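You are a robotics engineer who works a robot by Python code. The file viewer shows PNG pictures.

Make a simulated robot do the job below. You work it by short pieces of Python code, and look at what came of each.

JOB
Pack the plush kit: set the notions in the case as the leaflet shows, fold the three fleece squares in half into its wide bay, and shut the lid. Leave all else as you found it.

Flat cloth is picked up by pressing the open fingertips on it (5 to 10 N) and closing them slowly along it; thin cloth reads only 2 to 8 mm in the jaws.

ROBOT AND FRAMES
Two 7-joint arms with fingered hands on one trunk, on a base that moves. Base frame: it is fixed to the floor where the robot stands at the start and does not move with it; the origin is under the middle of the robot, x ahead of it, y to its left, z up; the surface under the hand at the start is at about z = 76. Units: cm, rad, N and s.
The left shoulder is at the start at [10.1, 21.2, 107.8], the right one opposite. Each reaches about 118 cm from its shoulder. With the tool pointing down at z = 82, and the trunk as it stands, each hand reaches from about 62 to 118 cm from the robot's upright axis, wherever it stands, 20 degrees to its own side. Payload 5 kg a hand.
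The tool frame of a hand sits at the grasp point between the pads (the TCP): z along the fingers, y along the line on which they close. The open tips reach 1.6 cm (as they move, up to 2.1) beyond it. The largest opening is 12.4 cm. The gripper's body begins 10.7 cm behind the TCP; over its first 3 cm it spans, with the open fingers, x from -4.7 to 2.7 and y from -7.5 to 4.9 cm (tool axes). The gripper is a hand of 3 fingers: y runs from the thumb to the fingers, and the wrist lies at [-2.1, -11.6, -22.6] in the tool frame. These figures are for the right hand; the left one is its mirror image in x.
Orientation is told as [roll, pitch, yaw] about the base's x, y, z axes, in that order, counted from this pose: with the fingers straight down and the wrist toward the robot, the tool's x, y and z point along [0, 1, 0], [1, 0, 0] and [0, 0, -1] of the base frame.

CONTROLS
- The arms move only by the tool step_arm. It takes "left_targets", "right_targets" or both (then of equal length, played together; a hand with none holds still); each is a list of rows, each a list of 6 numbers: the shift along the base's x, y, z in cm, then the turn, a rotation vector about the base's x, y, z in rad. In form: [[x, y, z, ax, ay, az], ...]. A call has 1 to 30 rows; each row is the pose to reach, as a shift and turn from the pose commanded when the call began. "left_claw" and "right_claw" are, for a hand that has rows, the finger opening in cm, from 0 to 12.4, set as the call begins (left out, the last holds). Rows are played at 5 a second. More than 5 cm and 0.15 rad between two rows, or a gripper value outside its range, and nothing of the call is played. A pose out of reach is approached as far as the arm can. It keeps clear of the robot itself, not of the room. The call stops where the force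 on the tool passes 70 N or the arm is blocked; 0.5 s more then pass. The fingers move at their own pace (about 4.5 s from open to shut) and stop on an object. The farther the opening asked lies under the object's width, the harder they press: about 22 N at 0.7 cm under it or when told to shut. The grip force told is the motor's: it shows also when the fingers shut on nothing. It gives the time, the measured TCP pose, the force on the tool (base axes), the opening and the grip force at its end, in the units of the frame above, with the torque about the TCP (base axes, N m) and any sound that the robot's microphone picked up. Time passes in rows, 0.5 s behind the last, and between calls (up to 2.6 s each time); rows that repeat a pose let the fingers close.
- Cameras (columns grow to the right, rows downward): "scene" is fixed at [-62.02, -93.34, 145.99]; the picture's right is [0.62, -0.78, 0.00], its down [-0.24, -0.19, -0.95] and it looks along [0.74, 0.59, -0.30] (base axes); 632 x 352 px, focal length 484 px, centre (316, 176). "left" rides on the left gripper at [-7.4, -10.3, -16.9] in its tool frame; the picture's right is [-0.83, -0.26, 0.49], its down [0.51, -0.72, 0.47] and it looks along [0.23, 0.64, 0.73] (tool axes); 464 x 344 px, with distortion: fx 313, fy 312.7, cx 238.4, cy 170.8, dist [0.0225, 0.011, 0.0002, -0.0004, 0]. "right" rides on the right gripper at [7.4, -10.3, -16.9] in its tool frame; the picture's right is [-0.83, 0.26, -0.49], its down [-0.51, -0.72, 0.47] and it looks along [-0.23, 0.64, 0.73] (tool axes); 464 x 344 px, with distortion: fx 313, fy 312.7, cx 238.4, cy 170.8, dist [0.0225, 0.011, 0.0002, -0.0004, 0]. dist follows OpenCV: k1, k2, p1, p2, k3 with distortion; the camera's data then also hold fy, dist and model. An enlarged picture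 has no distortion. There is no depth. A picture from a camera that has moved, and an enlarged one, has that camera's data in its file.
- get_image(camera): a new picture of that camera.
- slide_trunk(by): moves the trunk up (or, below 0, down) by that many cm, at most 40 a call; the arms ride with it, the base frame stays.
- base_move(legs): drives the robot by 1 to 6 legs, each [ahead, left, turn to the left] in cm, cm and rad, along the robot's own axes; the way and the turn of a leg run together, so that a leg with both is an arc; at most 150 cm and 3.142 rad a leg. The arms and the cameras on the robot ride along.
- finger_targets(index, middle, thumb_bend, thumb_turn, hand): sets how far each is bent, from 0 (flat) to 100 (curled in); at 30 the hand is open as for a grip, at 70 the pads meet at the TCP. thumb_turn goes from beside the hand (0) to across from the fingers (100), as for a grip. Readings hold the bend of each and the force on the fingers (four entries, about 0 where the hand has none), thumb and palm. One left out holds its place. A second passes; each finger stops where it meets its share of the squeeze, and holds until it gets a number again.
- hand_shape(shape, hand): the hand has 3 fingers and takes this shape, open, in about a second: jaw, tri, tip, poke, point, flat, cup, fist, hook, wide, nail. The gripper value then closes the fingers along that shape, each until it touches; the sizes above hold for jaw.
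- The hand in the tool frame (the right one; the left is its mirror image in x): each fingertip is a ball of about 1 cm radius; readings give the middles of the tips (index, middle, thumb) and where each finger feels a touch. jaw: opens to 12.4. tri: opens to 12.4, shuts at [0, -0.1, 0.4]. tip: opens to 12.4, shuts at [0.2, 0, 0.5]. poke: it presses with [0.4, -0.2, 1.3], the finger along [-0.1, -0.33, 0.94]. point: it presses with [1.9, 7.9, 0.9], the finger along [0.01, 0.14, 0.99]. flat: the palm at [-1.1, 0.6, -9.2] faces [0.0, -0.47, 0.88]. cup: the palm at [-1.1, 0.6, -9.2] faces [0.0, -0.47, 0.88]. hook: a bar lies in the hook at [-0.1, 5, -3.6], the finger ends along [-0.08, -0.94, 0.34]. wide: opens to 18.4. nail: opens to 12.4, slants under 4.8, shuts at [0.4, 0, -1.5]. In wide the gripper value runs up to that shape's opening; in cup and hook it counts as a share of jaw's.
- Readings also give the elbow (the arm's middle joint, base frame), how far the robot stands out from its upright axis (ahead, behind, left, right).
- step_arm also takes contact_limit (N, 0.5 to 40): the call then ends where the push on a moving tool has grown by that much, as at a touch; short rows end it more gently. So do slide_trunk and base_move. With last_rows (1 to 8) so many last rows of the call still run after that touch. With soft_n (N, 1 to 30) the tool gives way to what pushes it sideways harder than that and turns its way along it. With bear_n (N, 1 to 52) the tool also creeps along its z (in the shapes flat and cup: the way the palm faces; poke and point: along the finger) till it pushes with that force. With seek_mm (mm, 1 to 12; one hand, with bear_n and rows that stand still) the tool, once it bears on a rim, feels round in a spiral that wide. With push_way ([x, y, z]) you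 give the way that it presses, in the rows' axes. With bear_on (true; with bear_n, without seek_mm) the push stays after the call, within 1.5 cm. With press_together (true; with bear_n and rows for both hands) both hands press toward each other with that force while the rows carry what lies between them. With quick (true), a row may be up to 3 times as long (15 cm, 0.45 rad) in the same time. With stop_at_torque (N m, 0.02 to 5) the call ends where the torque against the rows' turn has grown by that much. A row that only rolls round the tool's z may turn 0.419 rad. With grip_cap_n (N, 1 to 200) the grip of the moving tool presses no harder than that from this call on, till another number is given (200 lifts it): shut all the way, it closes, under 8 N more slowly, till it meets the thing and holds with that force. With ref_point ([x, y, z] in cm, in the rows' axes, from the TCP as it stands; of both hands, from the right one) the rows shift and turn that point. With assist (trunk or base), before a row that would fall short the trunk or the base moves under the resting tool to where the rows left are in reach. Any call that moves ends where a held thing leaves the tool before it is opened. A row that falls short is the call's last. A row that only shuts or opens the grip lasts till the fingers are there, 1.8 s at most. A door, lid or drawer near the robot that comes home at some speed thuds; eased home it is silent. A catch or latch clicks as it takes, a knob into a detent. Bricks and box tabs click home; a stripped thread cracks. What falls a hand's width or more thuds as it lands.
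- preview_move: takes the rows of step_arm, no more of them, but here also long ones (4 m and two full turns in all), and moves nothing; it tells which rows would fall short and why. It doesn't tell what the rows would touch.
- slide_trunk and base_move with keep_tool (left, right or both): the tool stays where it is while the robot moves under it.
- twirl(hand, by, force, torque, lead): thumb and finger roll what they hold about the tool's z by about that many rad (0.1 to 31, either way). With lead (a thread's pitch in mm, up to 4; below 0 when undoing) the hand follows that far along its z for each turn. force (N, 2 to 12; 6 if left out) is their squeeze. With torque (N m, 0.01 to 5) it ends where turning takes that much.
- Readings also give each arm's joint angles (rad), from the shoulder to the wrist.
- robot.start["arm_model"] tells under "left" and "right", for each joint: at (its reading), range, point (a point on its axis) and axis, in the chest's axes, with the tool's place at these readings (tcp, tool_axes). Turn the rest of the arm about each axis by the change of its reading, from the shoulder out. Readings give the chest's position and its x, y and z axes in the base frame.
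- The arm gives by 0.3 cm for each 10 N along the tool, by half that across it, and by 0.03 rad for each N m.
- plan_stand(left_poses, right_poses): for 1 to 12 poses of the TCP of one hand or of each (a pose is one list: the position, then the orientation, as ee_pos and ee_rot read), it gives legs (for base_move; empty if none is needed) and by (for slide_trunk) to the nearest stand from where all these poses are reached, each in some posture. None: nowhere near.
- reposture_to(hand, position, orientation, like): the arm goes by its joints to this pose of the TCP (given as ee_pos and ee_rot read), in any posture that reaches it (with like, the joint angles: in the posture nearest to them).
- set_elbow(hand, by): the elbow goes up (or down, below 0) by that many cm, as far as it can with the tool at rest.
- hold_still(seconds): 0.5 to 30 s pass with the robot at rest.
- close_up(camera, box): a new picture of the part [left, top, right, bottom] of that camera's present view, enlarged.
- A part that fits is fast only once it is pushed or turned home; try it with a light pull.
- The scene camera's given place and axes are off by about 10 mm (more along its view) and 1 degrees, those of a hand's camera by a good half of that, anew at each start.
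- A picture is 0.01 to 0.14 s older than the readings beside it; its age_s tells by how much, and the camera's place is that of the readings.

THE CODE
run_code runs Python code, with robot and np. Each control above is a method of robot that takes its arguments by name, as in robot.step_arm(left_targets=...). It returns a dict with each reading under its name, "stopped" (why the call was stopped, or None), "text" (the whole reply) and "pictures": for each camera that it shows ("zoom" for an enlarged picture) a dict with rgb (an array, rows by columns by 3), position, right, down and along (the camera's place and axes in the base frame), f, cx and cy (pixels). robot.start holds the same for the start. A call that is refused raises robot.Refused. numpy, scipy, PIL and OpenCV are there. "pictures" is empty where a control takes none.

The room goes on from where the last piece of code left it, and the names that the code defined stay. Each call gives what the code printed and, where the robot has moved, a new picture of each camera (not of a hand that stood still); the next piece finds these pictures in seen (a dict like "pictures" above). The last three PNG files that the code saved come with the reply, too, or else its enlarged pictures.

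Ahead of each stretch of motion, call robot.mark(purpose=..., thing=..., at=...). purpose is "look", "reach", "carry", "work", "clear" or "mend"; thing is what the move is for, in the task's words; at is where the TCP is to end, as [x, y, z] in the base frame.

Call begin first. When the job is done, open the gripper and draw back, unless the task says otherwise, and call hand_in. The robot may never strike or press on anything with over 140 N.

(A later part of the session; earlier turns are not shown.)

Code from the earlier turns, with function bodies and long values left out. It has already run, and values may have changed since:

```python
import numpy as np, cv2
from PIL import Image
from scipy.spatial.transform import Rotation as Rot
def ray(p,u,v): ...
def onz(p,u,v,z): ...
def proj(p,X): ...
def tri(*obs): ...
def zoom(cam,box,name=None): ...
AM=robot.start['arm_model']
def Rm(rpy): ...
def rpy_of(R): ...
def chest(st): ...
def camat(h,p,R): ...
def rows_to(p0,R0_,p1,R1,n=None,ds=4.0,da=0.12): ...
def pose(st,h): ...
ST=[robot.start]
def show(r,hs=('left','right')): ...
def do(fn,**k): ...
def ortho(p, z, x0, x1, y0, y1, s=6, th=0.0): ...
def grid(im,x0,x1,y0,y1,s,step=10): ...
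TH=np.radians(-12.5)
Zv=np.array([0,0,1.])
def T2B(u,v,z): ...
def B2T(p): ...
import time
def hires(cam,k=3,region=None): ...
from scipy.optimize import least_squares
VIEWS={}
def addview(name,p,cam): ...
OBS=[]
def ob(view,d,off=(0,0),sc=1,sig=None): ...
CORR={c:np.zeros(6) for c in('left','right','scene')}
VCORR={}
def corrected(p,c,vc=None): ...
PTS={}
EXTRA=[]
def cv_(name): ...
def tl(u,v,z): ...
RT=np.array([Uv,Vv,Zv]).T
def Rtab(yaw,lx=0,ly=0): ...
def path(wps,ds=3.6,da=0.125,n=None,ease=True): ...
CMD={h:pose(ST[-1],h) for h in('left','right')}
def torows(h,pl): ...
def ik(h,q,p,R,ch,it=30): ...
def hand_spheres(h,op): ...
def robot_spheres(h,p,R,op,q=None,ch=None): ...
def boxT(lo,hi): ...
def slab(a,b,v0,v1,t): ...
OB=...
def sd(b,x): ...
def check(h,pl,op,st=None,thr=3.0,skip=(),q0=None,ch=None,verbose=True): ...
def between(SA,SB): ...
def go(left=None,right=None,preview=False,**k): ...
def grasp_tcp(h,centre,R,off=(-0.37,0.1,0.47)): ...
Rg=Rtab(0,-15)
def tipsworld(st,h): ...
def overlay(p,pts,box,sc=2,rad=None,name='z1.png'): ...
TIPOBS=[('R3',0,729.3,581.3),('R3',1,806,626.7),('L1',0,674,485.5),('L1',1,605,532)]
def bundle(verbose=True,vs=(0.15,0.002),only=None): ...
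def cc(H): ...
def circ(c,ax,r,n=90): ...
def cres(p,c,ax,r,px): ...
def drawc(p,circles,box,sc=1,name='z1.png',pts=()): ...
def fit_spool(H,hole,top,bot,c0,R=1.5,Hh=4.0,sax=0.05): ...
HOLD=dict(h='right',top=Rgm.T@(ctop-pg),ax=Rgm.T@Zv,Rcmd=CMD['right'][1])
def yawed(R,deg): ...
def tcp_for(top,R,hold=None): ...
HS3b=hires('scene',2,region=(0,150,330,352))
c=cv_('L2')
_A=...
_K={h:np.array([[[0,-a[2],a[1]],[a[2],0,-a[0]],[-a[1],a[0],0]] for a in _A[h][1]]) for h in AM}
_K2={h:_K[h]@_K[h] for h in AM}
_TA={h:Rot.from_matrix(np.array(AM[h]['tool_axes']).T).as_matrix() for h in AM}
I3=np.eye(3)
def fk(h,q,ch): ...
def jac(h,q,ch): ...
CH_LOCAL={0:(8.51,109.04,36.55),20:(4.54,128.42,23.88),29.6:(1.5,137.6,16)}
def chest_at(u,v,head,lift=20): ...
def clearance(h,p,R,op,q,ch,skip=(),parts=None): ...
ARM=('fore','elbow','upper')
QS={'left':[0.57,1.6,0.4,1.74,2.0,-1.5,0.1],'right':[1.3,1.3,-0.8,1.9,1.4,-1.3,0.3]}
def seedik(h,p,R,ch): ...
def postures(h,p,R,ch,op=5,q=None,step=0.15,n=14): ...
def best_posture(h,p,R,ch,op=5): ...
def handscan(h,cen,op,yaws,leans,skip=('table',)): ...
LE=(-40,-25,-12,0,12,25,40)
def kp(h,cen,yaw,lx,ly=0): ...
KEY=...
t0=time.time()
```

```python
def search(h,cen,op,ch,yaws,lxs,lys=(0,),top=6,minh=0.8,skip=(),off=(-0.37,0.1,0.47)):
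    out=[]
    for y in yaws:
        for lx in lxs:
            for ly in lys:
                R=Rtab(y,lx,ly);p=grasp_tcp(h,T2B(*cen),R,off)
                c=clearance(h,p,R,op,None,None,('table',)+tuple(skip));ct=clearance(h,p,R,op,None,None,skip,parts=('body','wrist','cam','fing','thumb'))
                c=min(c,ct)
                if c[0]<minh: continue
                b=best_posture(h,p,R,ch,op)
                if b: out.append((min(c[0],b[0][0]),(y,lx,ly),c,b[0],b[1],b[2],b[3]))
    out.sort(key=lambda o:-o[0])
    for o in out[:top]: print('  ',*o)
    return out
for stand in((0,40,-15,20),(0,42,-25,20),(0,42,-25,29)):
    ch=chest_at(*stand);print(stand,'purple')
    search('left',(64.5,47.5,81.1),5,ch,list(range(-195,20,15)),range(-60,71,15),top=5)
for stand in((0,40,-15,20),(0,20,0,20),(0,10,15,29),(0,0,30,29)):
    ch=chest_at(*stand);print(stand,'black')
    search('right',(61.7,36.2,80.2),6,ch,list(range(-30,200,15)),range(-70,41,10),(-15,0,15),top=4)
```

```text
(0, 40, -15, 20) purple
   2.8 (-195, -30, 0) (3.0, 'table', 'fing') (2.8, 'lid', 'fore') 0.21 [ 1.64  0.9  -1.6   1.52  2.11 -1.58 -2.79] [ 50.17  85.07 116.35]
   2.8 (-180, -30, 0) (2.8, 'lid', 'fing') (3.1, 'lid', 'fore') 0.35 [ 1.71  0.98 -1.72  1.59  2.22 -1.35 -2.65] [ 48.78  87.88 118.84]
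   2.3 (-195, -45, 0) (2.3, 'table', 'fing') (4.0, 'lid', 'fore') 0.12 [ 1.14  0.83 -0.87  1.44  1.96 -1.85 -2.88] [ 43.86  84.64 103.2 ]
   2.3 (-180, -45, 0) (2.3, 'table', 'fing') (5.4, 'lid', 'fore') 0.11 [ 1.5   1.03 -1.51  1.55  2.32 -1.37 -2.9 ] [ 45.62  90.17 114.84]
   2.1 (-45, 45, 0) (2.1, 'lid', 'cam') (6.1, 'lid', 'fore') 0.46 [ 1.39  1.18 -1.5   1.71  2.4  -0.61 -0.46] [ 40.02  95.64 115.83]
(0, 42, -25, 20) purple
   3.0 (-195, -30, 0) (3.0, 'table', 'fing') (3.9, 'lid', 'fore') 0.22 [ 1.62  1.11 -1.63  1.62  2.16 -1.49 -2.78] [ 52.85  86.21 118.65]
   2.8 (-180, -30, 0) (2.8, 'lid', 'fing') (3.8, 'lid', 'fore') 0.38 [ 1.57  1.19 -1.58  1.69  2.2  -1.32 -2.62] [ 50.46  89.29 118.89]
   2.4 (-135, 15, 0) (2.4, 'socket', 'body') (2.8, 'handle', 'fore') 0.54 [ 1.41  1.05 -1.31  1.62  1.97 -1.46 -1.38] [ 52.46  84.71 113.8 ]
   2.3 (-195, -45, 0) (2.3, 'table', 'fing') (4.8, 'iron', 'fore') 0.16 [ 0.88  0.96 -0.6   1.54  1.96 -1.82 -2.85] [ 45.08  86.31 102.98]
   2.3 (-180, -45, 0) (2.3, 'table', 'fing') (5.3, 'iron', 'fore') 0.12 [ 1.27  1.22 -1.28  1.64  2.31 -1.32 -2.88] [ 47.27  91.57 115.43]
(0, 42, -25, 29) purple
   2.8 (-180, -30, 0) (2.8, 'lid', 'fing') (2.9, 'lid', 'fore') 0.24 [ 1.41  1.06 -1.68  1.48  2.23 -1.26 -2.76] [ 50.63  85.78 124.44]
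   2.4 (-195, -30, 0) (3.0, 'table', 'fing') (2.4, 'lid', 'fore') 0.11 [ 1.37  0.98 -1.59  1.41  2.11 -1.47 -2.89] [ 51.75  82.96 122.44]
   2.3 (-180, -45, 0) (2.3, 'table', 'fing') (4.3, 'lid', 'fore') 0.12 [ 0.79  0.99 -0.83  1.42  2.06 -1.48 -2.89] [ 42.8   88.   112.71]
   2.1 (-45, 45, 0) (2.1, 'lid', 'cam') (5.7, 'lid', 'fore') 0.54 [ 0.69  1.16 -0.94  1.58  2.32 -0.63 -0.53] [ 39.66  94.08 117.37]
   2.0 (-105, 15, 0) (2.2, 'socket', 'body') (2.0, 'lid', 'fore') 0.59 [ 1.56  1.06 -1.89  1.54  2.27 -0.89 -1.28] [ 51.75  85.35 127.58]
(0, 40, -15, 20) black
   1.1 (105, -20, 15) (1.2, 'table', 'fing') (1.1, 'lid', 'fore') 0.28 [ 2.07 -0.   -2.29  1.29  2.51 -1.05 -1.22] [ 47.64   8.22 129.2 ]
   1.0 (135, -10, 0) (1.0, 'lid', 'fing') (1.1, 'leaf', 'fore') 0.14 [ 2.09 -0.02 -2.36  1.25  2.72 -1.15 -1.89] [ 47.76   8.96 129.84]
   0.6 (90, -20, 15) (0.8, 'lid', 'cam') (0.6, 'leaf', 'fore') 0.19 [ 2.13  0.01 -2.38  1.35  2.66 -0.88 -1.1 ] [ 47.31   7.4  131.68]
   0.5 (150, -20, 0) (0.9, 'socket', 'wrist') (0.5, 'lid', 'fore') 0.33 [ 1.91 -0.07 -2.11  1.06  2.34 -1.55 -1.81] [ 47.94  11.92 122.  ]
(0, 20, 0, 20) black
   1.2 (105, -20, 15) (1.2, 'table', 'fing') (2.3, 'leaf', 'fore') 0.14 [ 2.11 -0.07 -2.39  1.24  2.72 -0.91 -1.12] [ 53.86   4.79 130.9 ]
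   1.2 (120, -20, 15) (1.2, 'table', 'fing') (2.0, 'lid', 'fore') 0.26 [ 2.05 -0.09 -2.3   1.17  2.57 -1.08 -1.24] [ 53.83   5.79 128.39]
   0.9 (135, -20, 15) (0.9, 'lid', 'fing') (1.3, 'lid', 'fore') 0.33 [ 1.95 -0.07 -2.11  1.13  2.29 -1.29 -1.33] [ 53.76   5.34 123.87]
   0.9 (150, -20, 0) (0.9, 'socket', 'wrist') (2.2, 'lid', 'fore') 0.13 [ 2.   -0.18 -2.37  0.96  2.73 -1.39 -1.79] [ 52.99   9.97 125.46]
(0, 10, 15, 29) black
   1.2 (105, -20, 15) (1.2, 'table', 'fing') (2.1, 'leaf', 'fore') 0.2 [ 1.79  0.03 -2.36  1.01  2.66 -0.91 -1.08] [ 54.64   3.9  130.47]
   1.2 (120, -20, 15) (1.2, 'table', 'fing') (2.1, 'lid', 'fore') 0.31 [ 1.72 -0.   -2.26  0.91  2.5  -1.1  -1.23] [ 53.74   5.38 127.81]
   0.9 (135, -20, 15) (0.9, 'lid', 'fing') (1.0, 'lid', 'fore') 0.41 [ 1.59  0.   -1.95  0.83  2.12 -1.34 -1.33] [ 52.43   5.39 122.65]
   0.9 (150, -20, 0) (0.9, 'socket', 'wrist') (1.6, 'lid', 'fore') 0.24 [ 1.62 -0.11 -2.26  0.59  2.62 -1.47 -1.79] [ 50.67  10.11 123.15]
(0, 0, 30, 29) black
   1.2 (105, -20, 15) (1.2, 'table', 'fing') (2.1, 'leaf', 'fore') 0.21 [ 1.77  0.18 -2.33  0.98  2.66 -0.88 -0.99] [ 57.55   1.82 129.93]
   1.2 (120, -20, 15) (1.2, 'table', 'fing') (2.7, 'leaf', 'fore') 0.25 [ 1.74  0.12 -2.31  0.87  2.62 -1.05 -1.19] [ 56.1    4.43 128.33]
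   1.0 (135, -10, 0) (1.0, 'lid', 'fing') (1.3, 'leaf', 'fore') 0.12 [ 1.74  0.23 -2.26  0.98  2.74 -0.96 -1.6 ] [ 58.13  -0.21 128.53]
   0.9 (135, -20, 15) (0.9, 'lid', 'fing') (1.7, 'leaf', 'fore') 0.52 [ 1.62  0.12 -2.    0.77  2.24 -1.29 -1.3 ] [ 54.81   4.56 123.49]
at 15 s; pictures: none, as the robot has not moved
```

```python
def basepose(st=None): return np.array((st or ST[-1])['robot x, y, heading'],float)
def leg_end(b,leg,t=1.0):
    a,l,w=np.array(leg)*t
    M=np.eye(2) if abs(w)<1e-6 else np.array([[np.sin(w),-(1-np.cos(w))],[1-np.cos(w),np.sin(w)]])/w
    c,s=np.cos(b[2]),np.sin(b[2]);return np.r_[b[:2]+np.array([[c,-s],[s,c]])@M@[a,l],b[2]+w]
def leg_to(b,tgt):
    w=tgt[2]-b[2];M=np.eye(2) if abs(w)<1e-6 else np.array([[np.sin(w),-(1-np.cos(w))],[1-np.cos(w),np.sin(w)]])/w
    c,s=np.cos(b[2]),np.sin(b[2]);return [float(x) for x in np.r_[np.linalg.solve(np.array([[c,-s],[s,c]])@M,tgt[:2]-b[:2]),w]]
def standB(u,v,head): return np.r_[T2B(u,v,0)[:2],TH+np.radians(head)]
def moved(b0,b1):
    Rz=Rot.from_euler('z',b1[2]-b0[2]).as_matrix();return Rz,np.r_[b1[:2],0]-Rz@np.r_[b0[:2],0]
def check_drive(legs,ops=(6,6),st=None,thr=6):
    st=st or ST[-1];b0=basepose(st);b=b0.copy();ch=chest(st);worst={}
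    for leg in legs:
        for t in np.linspace(0,1,9):
            Rz,tt=moved(b0,leg_end(b,leg,t))
            for h,op in zip(('left','right'),ops):
                p,R=pose(st,h);c=clearance(h,Rz@p+tt,Rz@R,op,st[h+'_joint angles'],(Rz@ch[0]+tt,Rz@ch[1]))
                if c[0]<worst.get(h,(99,))[0]:worst[h]=c
        b=leg_end(b,leg);print('base T',B2T(np.r_[b[:2],0]),np.degrees(b[2]-TH),[B2T(Rz@pose(st,h)[0]+tt) for h in('left','right')])
    print(worst)
b=basepose();l1=leg_to(b,standB(-1,14,-20));l2=leg_to(leg_end(b,l1),standB(0,41,-20));print(l1,l2)
check_drive([l1,l2],(12,2.4))
r=do('base_move',legs=[l1,l2]);show(r);print(r['robot x, y, heading'],standB(0,41,-20),r['stands out'])
for h in CMD: CMD[h]=pose(r,h)
```

```text
[-2.0353906387134524, 14.603228629452015, -0.5672320068981571] [-8.29485124900715, 25.713720904545195, 0.0]
base T [-1. 14.  0.] -20.000000000000004 [array([ 60.67,  48.52, 141.83]), array([ 40.36, -41.18, 101.56])]
base T [-0. 41.  0.] -20.000000000000004 [array([ 61.67,  75.52, 141.83]), array([ 41.36, -14.18, 101.56])]
{'left': (9.0, 'wall', 'elbow'), 'right': (2.1, 'leaf', 'tip')}
t 20.1 stopped: None
left pos [76.77, 59.96, 141.95] rot [0.002, 0.398, -0.78] F [0.4, 0.2, 0.0] T [-0.01, 0.07, -0.01] open 12.36 grip 0.2 ff [0.1, 0.0, 0.0, 0.0, 0.1, 0.0]
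   q [0.572, 1.943, 0.4, 1.738, 2.042, -1.775, 0.12] elbow [50.5, 91.7, 146.5] tips [[-0.92, 7.07, 0.39], [1.53, 7.09, 0.48], [-0.08, -7.17, 0.21]] bend [30.0, 30.0, 30.0, 97.0]
right pos [36.55, -22.8, 101.74] rot [0.255, 0.007, -0.796] F [0.0, 0.2, -0.1] T [-0.03, -0.02, -0.01] open 2.26 grip 8.3 ff [4.8, 2.0, 0.1, 0.0, 6.1, 0.1]
   q [1.082, 1.597, -0.794, 2.29, 1.044, -0.923, 1.187] elbow [-21.01, -22.11, 128.11] tips [[0.87, 1.9, 0.45], [-1.67, 1.83, 0.45], [-0.1, -2.33, 0.29]] bend [65.0, 65.0, 62.0, 100.0]
[]
[9.28, 40.73, -0.577] [ 8.87 40.03 -0.57] [64.0, 26.0, 74.0, 77.0]
at 20 s; pictures: scene, right, left
```

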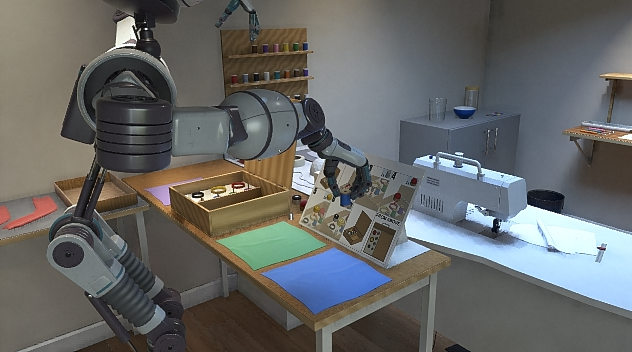

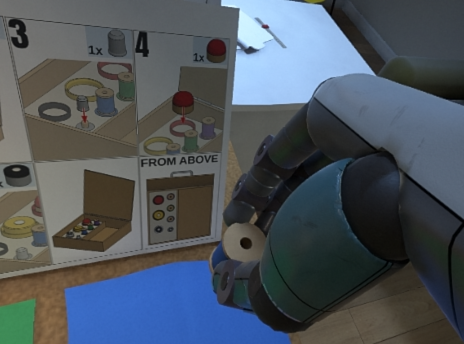

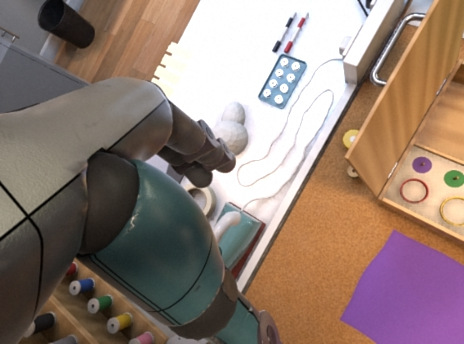

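```python
HL3=hires('left',4,region=(280,0,464,344));Image.fromarray(HL3['rgb'][0:1000,1200:]).save('z1.png')
HS4=hires('scene',5,region=(130,150,380,240));Image.fromarray(HS4['rgb'][760:1200,650:1900]).save('z2.png')
```

```text
at 20 s; pictures: z1.png, z2.png
```

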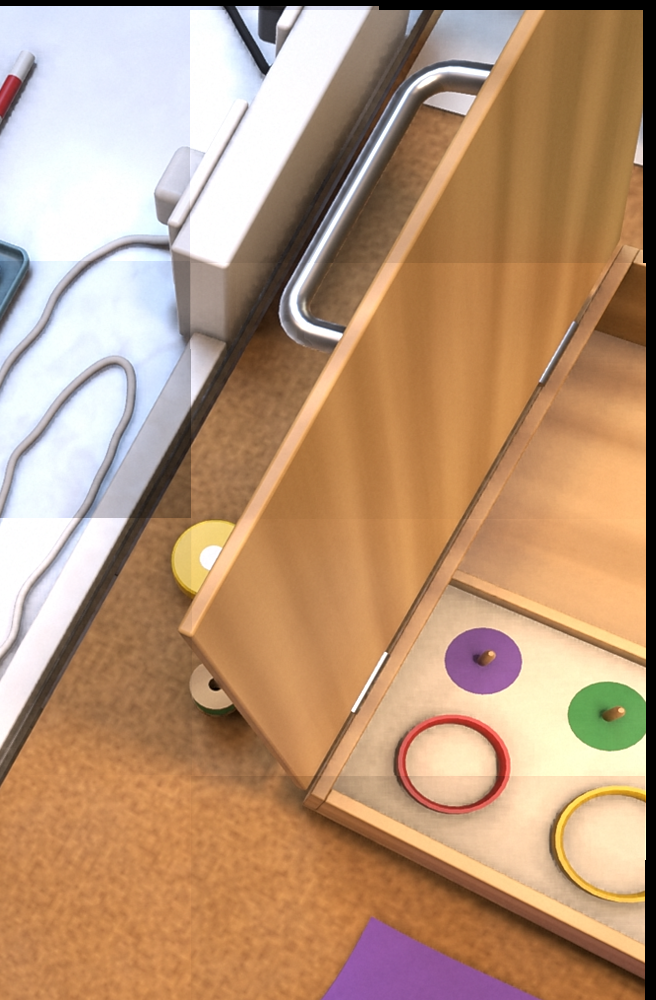

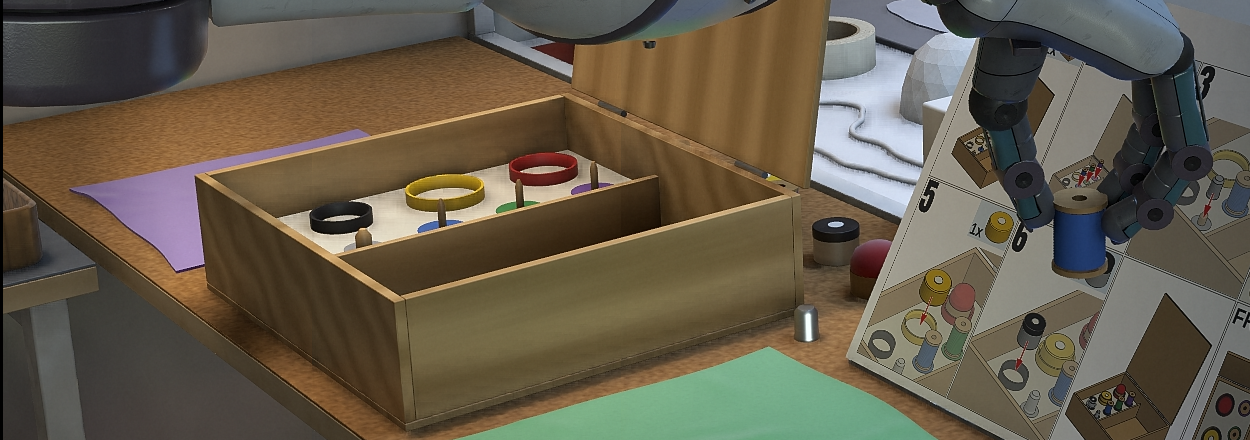

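```python
c=cc(HL3)
d3=dict(dP=(483,661),tP=(491,655),tG=(621,712),red=(454,764),pBR=(372,917),lidTL=(193,634),rimBR=(628,243))
for n,(u,v) in d3.items(): print(n,proj(c,PTS[n])-[1200+u,v], B2T(onz(c,1200+u,v,PTS[n][2]))-B2T(PTS[n]))
addview('L3',HL3,'left');ob('L3',{k:v for k,v in d3.items() if k!='rimBR'},off=(1200,0))
ob('L3',dict(spG=(216,684),tape=(213,559),sockTL=(226,267)),off=(1200,0));ob('R2',dict(spG=(637,137),tape=(644,203),sockTL=(707,241)))
ob('S3',dict(pFR=(177+650-800,271+760-720),rimFL=(196+650-800,175+760-720)),off=(800,720),sig=0.001)
bundle(only=['dB','tB','dG','dP','dT','tT','pBR','rimBR','gBL','divB','spG','tape','sockTL','lidTL','rimFL'])
c=cv_('L3');c2=cv_('R2')
zs=PTS['sockTL'][2]
print('socket',[B2T(onz(c,1200+u,v,zs)) for u,v in((226,267),(172,250))],[B2T(onz(c2,u,v,zs)) for u,v in((628,398),(672,420))])
for zz in(112,114,116): print('handle',zz,[B2T(onz(c,1200+u,v,zz)) for u,v in((280,315),(420,70),(340,340),(490,78))])
for u,v in((260,470),(330,345),(420,190)): print('hidden beyond',B2T(onz(c,1200+u,v,82.3)))
```

```text
dP [ 2.86 -0.31] [0.12 0.08 0.  ]
tP [ 3.59 -0.23] [0.15 0.09 0.  ]
tG [ 2.78 -1.66] [0.07 0.14 0.  ]
red [ 4.64 -0.69] [0.18 0.14 0.  ]
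pBR [3.08 1.26] [0.17 0.02 0.  ]
lidTL [-4.56 -1.73] [-0.15 -0.01  0.  ]
rimBR [-0.31  3.85] [ 0.08 -0.2   0.  ]
left [-0.5  -0.48 -0.1 ] [-0.17  0.13  0.3 ]
right [ 0.23 -0.35  0.28] [0.15 0.16 0.63]
scene [-0.15  0.45  0.3 ] [-0.1  -0.44  1.13]
L0 [-0.01  0.03  0.01] [ 0.01  0.01 -0.  ]
L1 [-0.02 -0.01 -0.04] [ 0.04  0.03 -0.03]
L2 [-0.04  0.   -0.02] [-0.03  0.    0.02]
L3 [-0.01 -0.02  0.02] [-0.01  0.03  0.02]
R1 [ 0.02  0.06 -0.01] [ 0.04  0.01 -0.03]
R2 [0.01 0.03 0.02] [ 0.02 -0.01 -0.01]
R3 [ 0.05 -0.1   0.04] [-0.02 -0.02 -0.01]
dB T [36.95 52.63 83.12]
dG T [43.56 52.53 83.12]
dP T [50.13 52.4  83.13]
dT T [30.59 52.74 83.12]
divB T [53.56 48.72 84.27]
gBL T [48.11 26.28 78.59]
lidTL T [ 60.63  63.5  119.62]
pBR T [48.36 67.83 78.57]
rimBR T [54.04 30.32 87.55]
rimFL T [22.95 64.17 87.55]
sockTL T [72.18 38.46 88.7 ]
spG T [62.08 59.73 82.32]
tB T [36.88 52.65 85.4 ]
tT T [30.57 52.75 84.33]
tape T [66.02 52.48 80.43]
socket [array([72.16, 38.46, 88.7 ]), array([75.48, 38.52, 88.7 ])] [array([71.65, 14.69, 88.7 ]), array([75.08, 15.15, 88.7 ])]
handle 112 [array([ 64.28,  49.68, 112.  ]), array([ 64.01,  39.05, 112.  ]), array([ 61.85,  49.84, 112.  ]), array([ 61.58,  38.69, 112.  ])]
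handle 114 [array([ 63.95,  50.51, 114.  ]), array([ 63.69,  40.31, 114.  ]), array([ 61.61,  50.66, 114.  ]), array([ 61.36,  39.96, 114.  ])]
handle 116 [array([ 63.61,  51.33, 116.  ]), array([ 63.37,  41.56, 116.  ]), array([ 61.38,  51.48, 116.  ]), array([ 61.14,  41.22, 116.  ])]
hidden beyond [65.82 46.79 82.3 ]
hidden beyond [65.69 38.19 82.3 ]
hidden beyond [65.38 27.57 82.3 ]
at 20 s; pictures: none, as the robot has not moved
```

```python
OB['handle']=boxT((60.5,40.5,114),(64.2,53,118));OB['socket']=boxT((71.7,14.5,70),(77,38.7,88.8));OB['lid']=slab((54.6,88),(61.0,119.7),30.3,63.8,1.0)
pegB=PTS['tB'].copy();pegB[2]=83.15
Rp=yawed(Rg,75)
pre=tcp_for(pegB+[0,0,4+5.3],Rp);fin=tcp_for(pegB+[0,0,4],Rp)
plr=path([CMD['right'],(T2B(39,25,100),yawed(Rg,40)),(pre+T2B(0,-3,3),yawed(Rg,72)),(pre,Rp)],ds=4.4)
RgL=Rtab(-100,10)
pll=path([CMD['left'],(T2B(66,74,120),Rtab(-70,5,-8)),(T2B(66.5,67,99),RgL)],n=len(plr))
_,SA=check('right',plr+[(fin,Rp)],2.4);gG=grasp_tcp('left',PTS['spG']-[0,0,1.2],RgL)
_,SB=check('left',pll+path([pll[-1],(gG+[0,0,6],RgL),(gG,RgL)]),6,thr=5);print(between(SA,SB))
go(left=pll,right=plr,preview=True)
```

```text
right 19 rows ikerr 0.000 {'bay': (1.5, 'tip', 18), 'div': (1.2, 'tip', 18)} q [ 1.24  0.26 -1.39  2.13  1.13 -1.23  0.1 ] elbowT [28.27 -1.12 96.2 ]
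left 25 rows ikerr 0.000 {'lid': (2.3, 'fing', 21), 'table': (1.5, 'tip', 24), 'wallB': (5.0, 'fing', 24)} q [ 0.48  0.81  0.03  1.82  1.5  -1.69 -1.03] elbowT [30.98 89.79 94.79]
(14.6, 'body', 'fing', 21)
['every row is in reach']
at 20 s; pictures: scene
```

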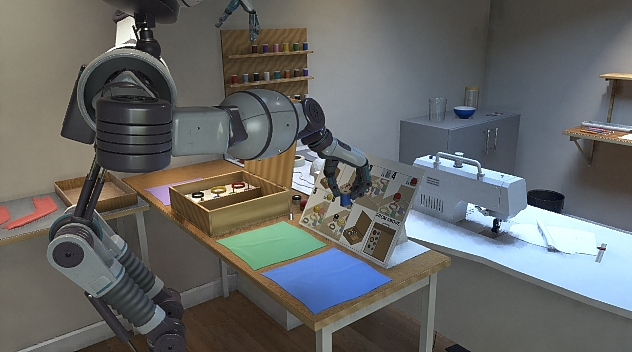

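```python
robot.mark(purpose='carry',thing='blue spool',at=[float(x) for x in fin])
r=go(left=pll,right=plr,left_claw=5.6)
HR5=hires('right',4,region=(20,130,300,344));Image.fromarray(HR5['rgb'][520:,80:1200]).save('z1.png')
HL4=hires('left',3,region=(190,40,464,344));Image.fromarray(HL4['rgb'][120:,570:]).save('z2.png')
```

```text
left T [66.5  66.91 99.01] err [ 0.   -0.09  0.01] rot err [0.15 0.18 0.03]
right T [36.72 52.76 91.87] err [-0.06 -0.04 -0.01] rot err [-0.03 -0.1   0.12]
t 24.2 stopped: None
left pos [79.41, 50.93, 99.01] rot [-0.178, 0.002, -1.963] F [0.1, 0.1, 0.1] T [-0.02, 0.02, 0.01] open 5.62 grip 0.0 ff [0.0, 0.0, 0.0, 0.0, 0.1, 0.1]
   q [0.66, 1.138, -0.021, 1.77, 1.854, -1.716, -0.974] elbow [56.8, 86.68, 108.9] tips [[-0.83, 3.75, 0.55], [1.47, 3.78, 0.53], [0.0, -3.87, 0.37]] bend [52.0, 52.0, 51.0, 100.0]
right pos [47.27, 43.56, 91.87] rot [0.26, 0.0, 1.093] F [-0.3, -0.1, 0.1] T [-0.01, -0.06, -0.04] open 2.12 grip 8.6 ff [6.5, 2.8, 0.0, 0.0, 8.6, 0.0]
   q [1.306, 0.237, -1.342, 2.173, 1.187, -1.283, 0.171] elbow [29.79, -7.49, 98.4] tips [[0.84, 1.78, 0.54], [-1.54, 1.78, 0.5], [-0.1, -2.33, 0.29]] bend [65.0, 65.0, 62.0, 100.0]
["left joints allow a turn about the tool's z of: [2.094, -2.443]", "right joints allow a turn about the tool's z of: [2.443, -3.316]"]
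at 24 s; pictures: scene, right, left, z1.png, z2.png
```

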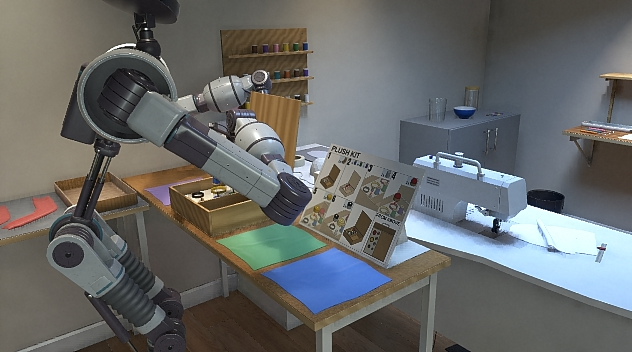

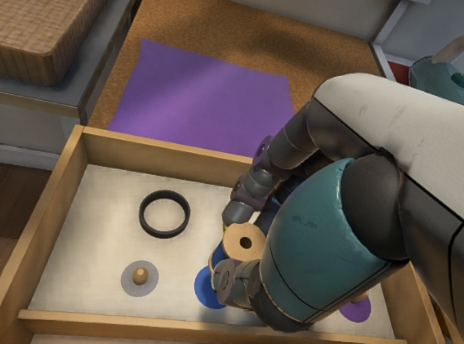

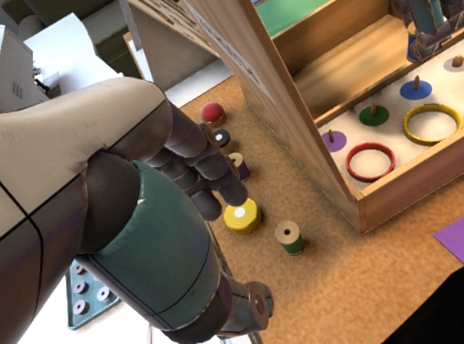

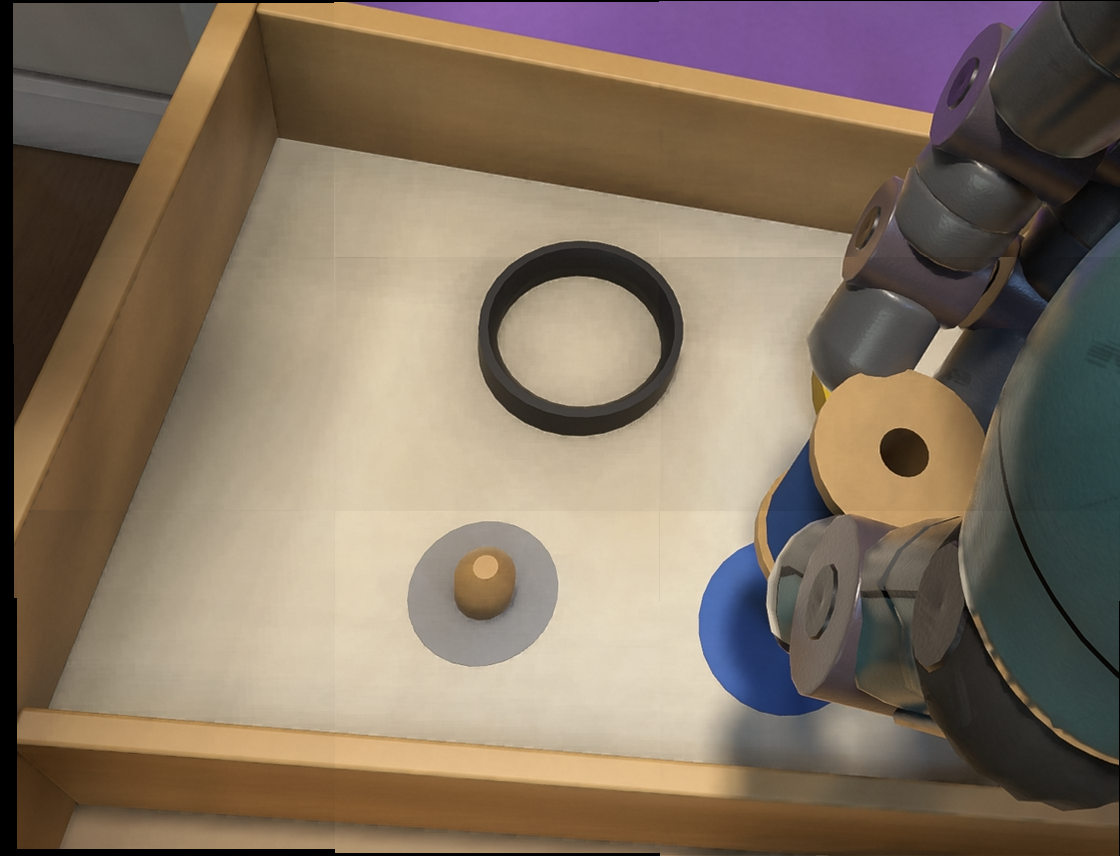

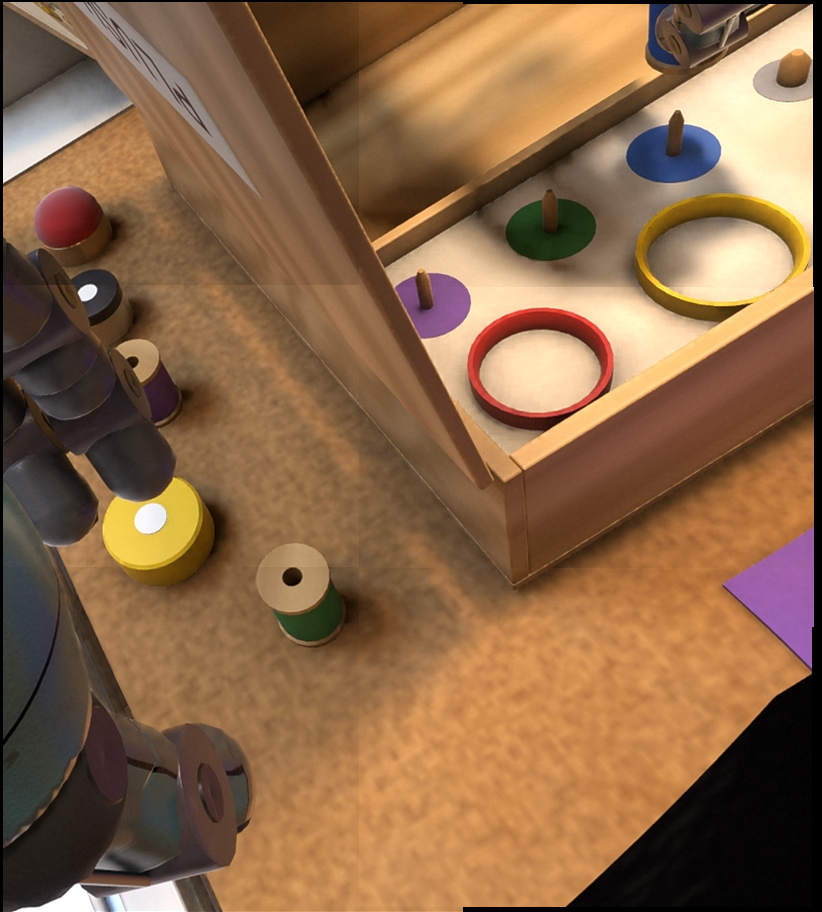

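```python
addview('L4',HL4,'left');addview('R5',HR5,'right')
ob('L4',dict(tP=(421,271),tG=(550,190),tB=(678,111),dG=(551,228.5),dB=(674,153),red=(540,362),yel=(723,248),pBR=(723,586),spG=(292,577),tape=(150,518),spP=(133,361),pot=(88,292),tT=(798,52)),off=(570,120))
ob('R5',dict(tT=(485,567),dT=(483,593),blk=(581,328)),off=(80,520))
ob('S3',dict(pot=(686,265)),off=(800,720),sig=0.001)
TIPOBS+=[('L4',0,570+132,120+459),('L4',1,570+55,120+503)]
EXTRA.append(lambda P:[(P['spP'][2]-P['spG'][2])/0.03,(P['spB'][2]-P['spG'][2])/0.05])
PTS['spP']=onz(cc(HL4),570+133,120+361,82.3)
bundle(only=['dB','tB','dG','tG','dP','tP','dT','tT','blk','spG','spP','tape','pot','red','yel'])
ZL=zoom('left',[385,15,450,110],'z2.png');ZL['cam']='left'
cR=cv_('R5');cL=cv_('L4')
p,R=pose(ST[-1],'right');top=p+R@HOLD['top'];ax=R@HOLD['ax'];print('pred top',B2T(top),'bottom',B2T(top-4*ax))
drawc(cR,[(top,ax,1.5),(top-4*ax,ax,1.5),(PTS['dB'],Zv,2.05)],(750,850,1120,1260),2);
```

```text
left [-0.28 -0.3  -0.17] [-0.06 -0.09  0.23]
right [ 0.22 -0.35  0.33] [0.1  0.21 0.53]
scene [-0.09  0.53  0.03] [-0.14 -0.44  1.08]
L0 [-0.01  0.11  0.02] [0.04 0.01 0.01]
L1 [ 0.01  0.03 -0.09] [ 0.07  0.02 -0.03]
L2 [-0.07  0.02 -0.03] [-0.02  0.01  0.02]
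L3 [0.02 0.01 0.03] [ 0.04  0.02 -0.02]
L4 [-0.3  -0.08  0.07] [-0.02  0.13 -0.02]
R1 [ 0.05  0.09 -0.02] [ 0.05 -0.01 -0.04]
R2 [ 0.03 -0.04 -0.  ] [-0.02 -0.02 -0.02]
R3 [ 0.07 -0.11  0.04] [-0.03 -0.03 -0.01]
R5 [ 0.13 -0.06 -0.  ] [-0.01 -0.03 -0.01]
big ('L1', 0) [-1.3  -1.88]
big ('L1', 1) [-1.85 -1.74]
big ('L4', 0) [0.94 1.79]
big ('L4', 1) [1.6  1.55]
blk T [31.65 58.77 83.74]
dB T [36.99 52.74 82.75]
dG T [43.6  52.64 82.76]
dP T [50.22 52.5  82.77]
dT T [30.57 52.8  82.76]
pot T [62.65 37.56 80.84]
red T [49.04 58.53 83.63]
spG T [62.22 59.84 82.04]
spP T [62.75 45.03 82.04]
tB T [36.92 52.7  85.08]
tG T [43.56 52.59 85.1 ]
tP T [50.16 52.5  85.04]
tT T [30.57 52.84 84.17]
tape T [66.15 52.5  80.25]
yel T [40.29 58.68 83.65]
pred top [36.82 52.61 92.44] bottom [36.83 52.64 88.44]
at 24 s; pictures: z2.png, z1.png
```

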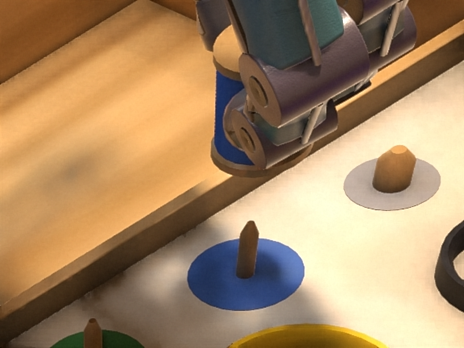

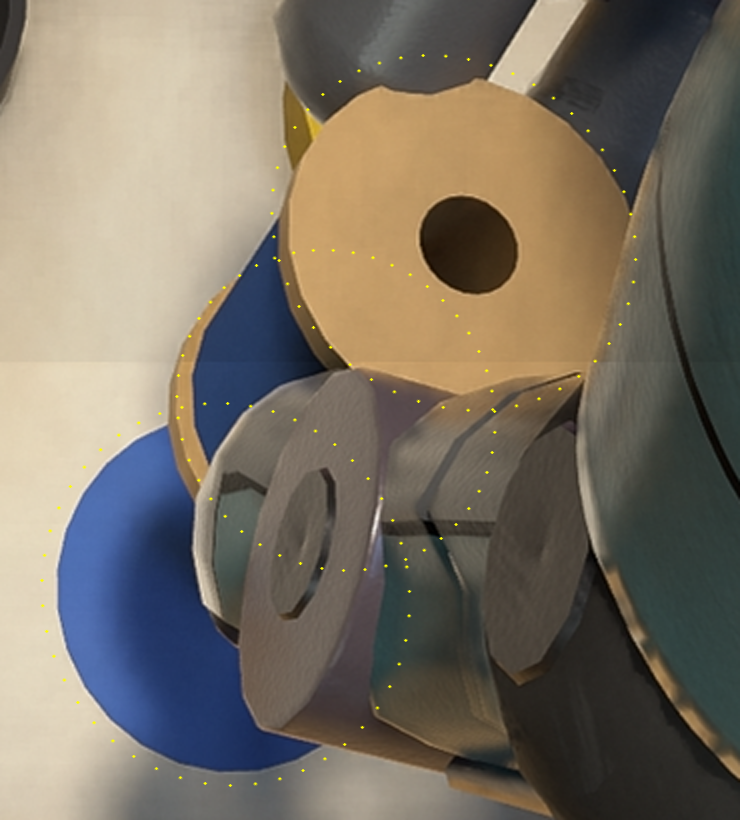

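```python
def cvz(Z,name): return corrected(Z,CORR[VIEWS[name]['cam']],VCORR.get(name))
def fit_cyl(data,c0,R,Hh,sax=0.06,sz=0.3):
    "data: list of (cam, kind, pixels); kind: 'c' top centre, 't' top edge, 'b' bottom edge"
    def f(x):
        ax=np.array([x[3],x[4],1.]);ax/=np.linalg.norm(ax);c=x[:3];r=[]
        for p,k,px in data:
            if k=='c': r+=list((proj(p,c)-px)/p['f']*((c-p['position'])@p['along'])/0.015)
            else: r+=list(np.array(cres(p,c-ax*(Hh if k=='b' else 0),ax,R,px))/0.035)
        return r+[(c[2]-c0[2])/sz,x[3]/sax,x[4]/sax]
    s=least_squares(f,np.r_[c0,0,0]);x=s.x;ax=np.array([x[3],x[4],1.]);ax/=np.linalg.norm(ax)
    print('top',B2T(x[:3]),'bottom',B2T(x[:3]-Hh*ax),'axis',ax@RT,'res',np.round(s.fun,1));return x[:3],ax
def px(l,off=(0,0),sc=1): return (np.array(l,float)+0.5)/sc-0.5+np.array(off)
zl=cvz(ZL,'L4');o=(750,850)
dat=[(cR,'c',px((469,245),o,2)),(cR,'t',px([(288,230),(300,178),(330,125),(520,95),(575,130),(610,178),(300,290),(330,345)],o,2)),(cR,'b',px([(168,400),(172,445),(190,490)],o,2))]
fit_cyl(dat,top,1.5,4.0)
dat+=[(zl,'b',px([(211,160),(218,171),(240,177),(265,175)])),(zl,'t',px([(213,48),(222,33)]))]
top,ax=fit_cyl(dat,top,1.5,4.0)
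print('peg from ZL',B2T(onz(zl,251,222,85.08)),B2T(onz(zl,246,274,82.76)),'map',B2T(PTS['tB']),B2T(PTS['dB']))
e=px([(58,580),(75,500),(120,447),(80,680),(150,752),(240,771)],o,2)
s=least_squares(lambda x:cres(cR,np.r_[x[:2],82.76],Zv,x[2],e),np.r_[PTS['dB'][:2],1.9]);print('disc from R5',B2T(np.r_[s.x[:2],0]),s.x[2])
drawc(zl,[(top,ax,1.5),(top-4*ax,ax,1.5),(PTS['dB'],Zv,1.9)],(150,0,350,330),3,pts=[PTS['tB']]);
```

```text
top [37.   52.57 92.18] bottom [36.79 52.61 88.19] axis [ 0.05 -0.01  1.  ] res [ 0.1  0.4  0.3 -0.8 -0.7 -0.1  0.4 -0.7  0.2  0.1  0.1  0.1 -0.2 -0.9  0.8 -0.4]
top [37.   52.57 92.17] bottom [36.81 52.53 88.18] axis [0.05 0.01 1.  ] res [ 0.1  0.2  0.3 -0.8 -0.7  0.3  0.7 -0.6  0.2  0.4  0.9  0.3 -0.6 -0.4  1.8  0.1 -1.7 -0.1 -1.  -0.9  0.8 -0. ]
peg from ZL [36.95 52.68 85.08] [37.04 52.8  82.76] map [36.92 52.7  85.08] [36.99 52.74 82.75]
disc from R5 [37.02 52.75  0.  ] 1.93875260498343
at 24 s; pictures: z1.png
```

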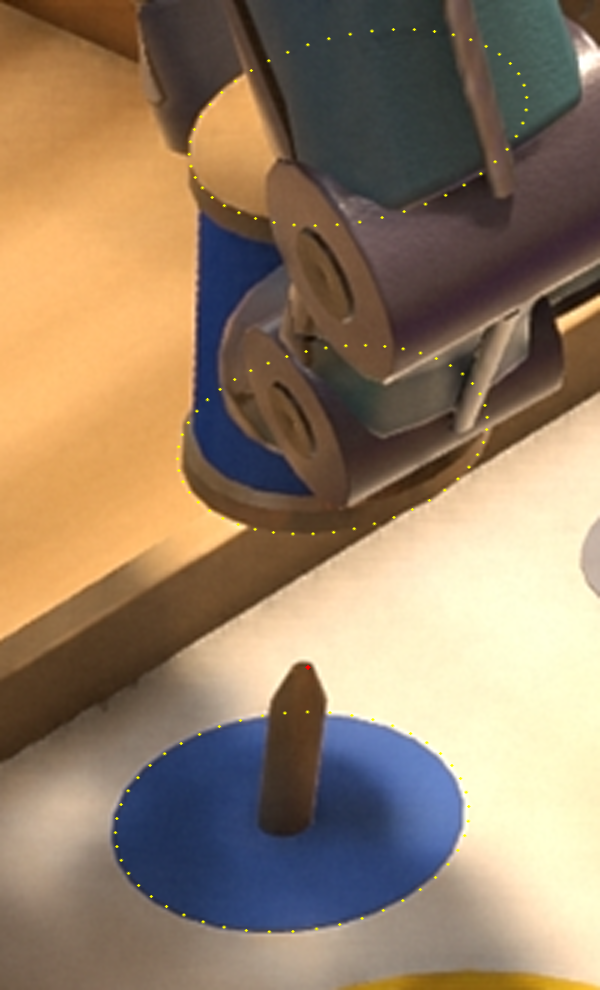

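```python
def place_path(h,bot,ax,tgt,over=0.4,first=1.2,step=0.7,k=0.85):
    p0,R0_=CMD[h];rv=np.cross(ax,Zv)*k;dR=Rot.from_rotvec(rv).as_matrix()
    pf=np.array(tgt)+dR@(p0-bot);dz=bot[2]-tgt[2];R=dR@R0_
    hs=list(np.linspace(dz-first,-over,int(np.ceil((dz-first+over)/step))+1))
    return [(pf+Zv*x,R) for x in hs]
pl=place_path('right',top-4*ax,ax,T2B(36.98,52.73,82.76))
r=go(right=pl,contact_limit=4)
ZL2=zoom('left',[385,30,450,110],'z1.png')
```

```text
right T [36.71 52.94 86.4 ] err [-0.08 -0.02  0.33] rot err [-0.07 -0.09 -0.01]
t 27.3 stopped: stopped in row 8 (right hand): the force on the tool changed by as much as was asked; the commanded pose now lies on the row's line, as far along as the tool got
right pos [47.3, 43.74, 86.4] rot [0.223, -0.018, 1.091] F [-0.3, -0.1, 1.3] T [-0.01, -0.04, -0.02] open 2.1 grip 10.2 ff [6.3, 2.5, 0.1, 0.0, 8.7, 0.0]
   q [1.241, 0.269, -1.4, 2.143, 1.084, -1.211, 0.103] elbow [27.1, -7.39, 96.0] tips [[0.84, 1.78, 0.54], [-1.6, 1.85, 0.43], [0.14, -2.25, 0.32]] bend [65.0, 65.0, 62.0, 100.0]
["right joints allow a turn about the tool's z of: [1.396, -3.316]", "stopped in row 8 (right hand): the force on the tool changed by as much as was asked; the commanded pose now lies on the row's line, as far along as the tool got"]
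at 27 s; pictures: scene, right, z1.png
```

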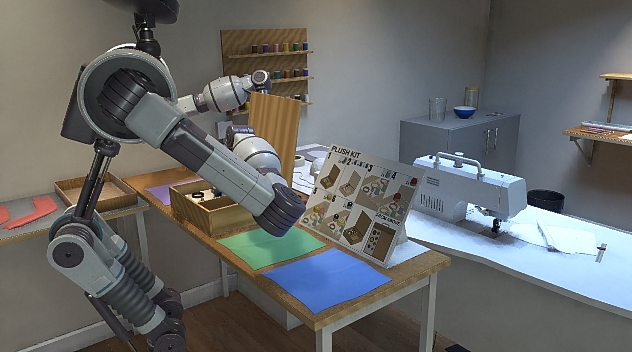

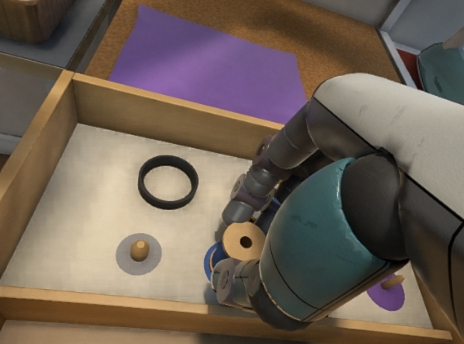

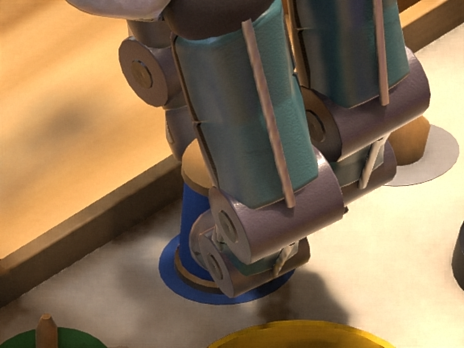

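```python
robot.mark(purpose='clear',thing='blue spool',at=[float(x) for x in T2B(42,26,99)])
r=go(right=[CMD['right']],right_claw=4.2)
p,R=CMD['right']
plr=path([(p,R),(p+[0,0,5],R),(T2B(38,44,97),R),(T2B(42,26,99),Rtab(60,-8))])
gG=grasp_tcp('left',PTS['spG']-[0,0,1.15]-VCORR['L4'][:3],RgL)
pll=path([CMD['left'],(gG-RgL[:,2]*6,RgL),(gG,RgL)],n=len(plr))
_,SA=check('right',plr,4.2);_,SB=check('left',pll,5.6);print(between(SA,SB));go(left=pll,right=plr,preview=True)
robot.mark(purpose='reach',thing='green spool',at=[float(x) for x in gG])
r=go(left=pll,right=plr)
```

```text
right T [36.81 52.87 86.39] err [ 0.1  -0.07 -0.01] rot err [0. 0. 0.]
t 28.6 stopped: None
right pos [47.38, 43.65, 86.39] rot [0.223, -0.018, 1.091] F [-0.2, -0.1, 0.1] T [0.0, -0.03, -0.02] open 4.08 grip 0.1 ff [0.0, 0.0, 0.1, 0.1, 0.1, 0.1]
   q [1.241, 0.271, -1.398, 2.143, 1.086, -1.211, 0.101] elbow [27.01, -7.4, 96.09] tips [[0.98, 2.96, 0.54], [-1.63, 2.96, 0.46], [0.04, -3.21, 0.28]] bend [57.0, 57.0, 57.0, 100.0]
["right joints allow a turn about the tool's z of: [1.396, -3.316]"]
right 11 rows ikerr 0.000 {'div': (2.6, 'tip', 0)} q [ 1.35  0.78 -1.03  2.33  1.42 -1.26  0.01] elbowT [ 15.53 -20.5  107.56]
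left 11 rows ikerr 0.000 {'table': (1.2, 'tip', 10)} q [ 0.5   0.98 -0.14  1.81  1.64 -1.5  -1.04] elbowT [ 32.89  94.23 100.95]
(19.6, 'body', 'fing', 2)
['every row is in reach']
left T [62.24 60.02 81.3 ] err [-0.01 -0.05 -0.05] rot err [0.14 0.12 0.03]
right T [42.07 25.89 98.99] err [ 0.07 -0.11 -0.01] rot err [0.22 0.03 0.17]
t 31.3 stopped: None
left pos [73.76, 45.13, 81.3] rot [-0.177, 0.002, -1.963] F [0.2, 0.0, -0.1] T [0.0, 0.03, -0.02] open 5.62 grip 0.1 ff [0.1, 0.0, 0.1, 0.0, 0.1, 0.0]
   q [0.503, 0.983, -0.147, 1.805, 1.635, -1.503, -1.038] elbow [52.6, 84.8, 101.0] tips [[-0.83, 3.75, 0.55], [1.47, 3.78, 0.53], [0.0, -3.87, 0.37]] bend [52.0, 52.0, 51.0, 100.0]
right pos [46.68, 16.17, 98.99] rot [0.142, -0.003, 0.832] F [-0.4, 0.1, -0.3] T [-0.01, -0.08, -0.03] open 4.08 grip 0.1 ff [0.0, 0.0, 0.0, 0.1, 0.1, 0.0]
   q [1.349, 0.787, -1.03, 2.325, 1.426, -1.255, 0.003] elbow [10.61, -23.39, 107.6] tips [[0.98, 2.96, 0.54], [-1.63, 2.96, 0.46], [0.04, -3.21, 0.28]] bend [57.0, 57.0, 57.0, 100.0]
["left joints allow a turn about the tool's z of: [2.443, -2.443]", "right joints allow a turn about the tool's z of: [0.873, -3.316]"]
at 31 s; pictures: scene, right, left
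```

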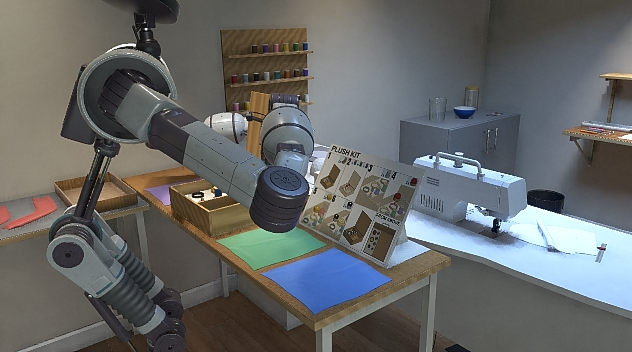

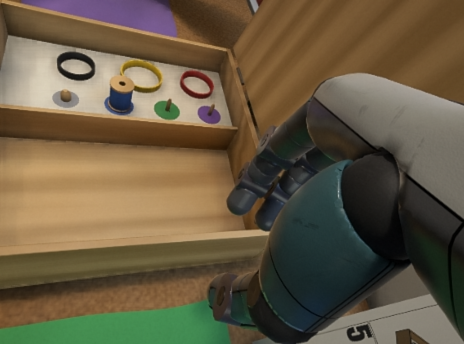

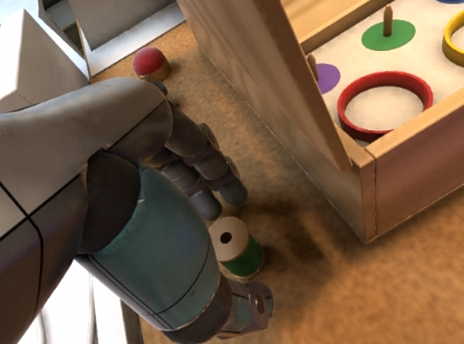

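```python
HL5=hires('left',3,region=(120,0,464,344));Image.fromarray(HL5['rgb'][:,360:]).save('z1.png')
HR6=hires('right',4,region=(20,20,260,140));Image.fromarray(HR6['rgb'][80:560,80:1040]).save('z2.png')
```

```text
at 31 s; pictures: z1.png, z2.png
```

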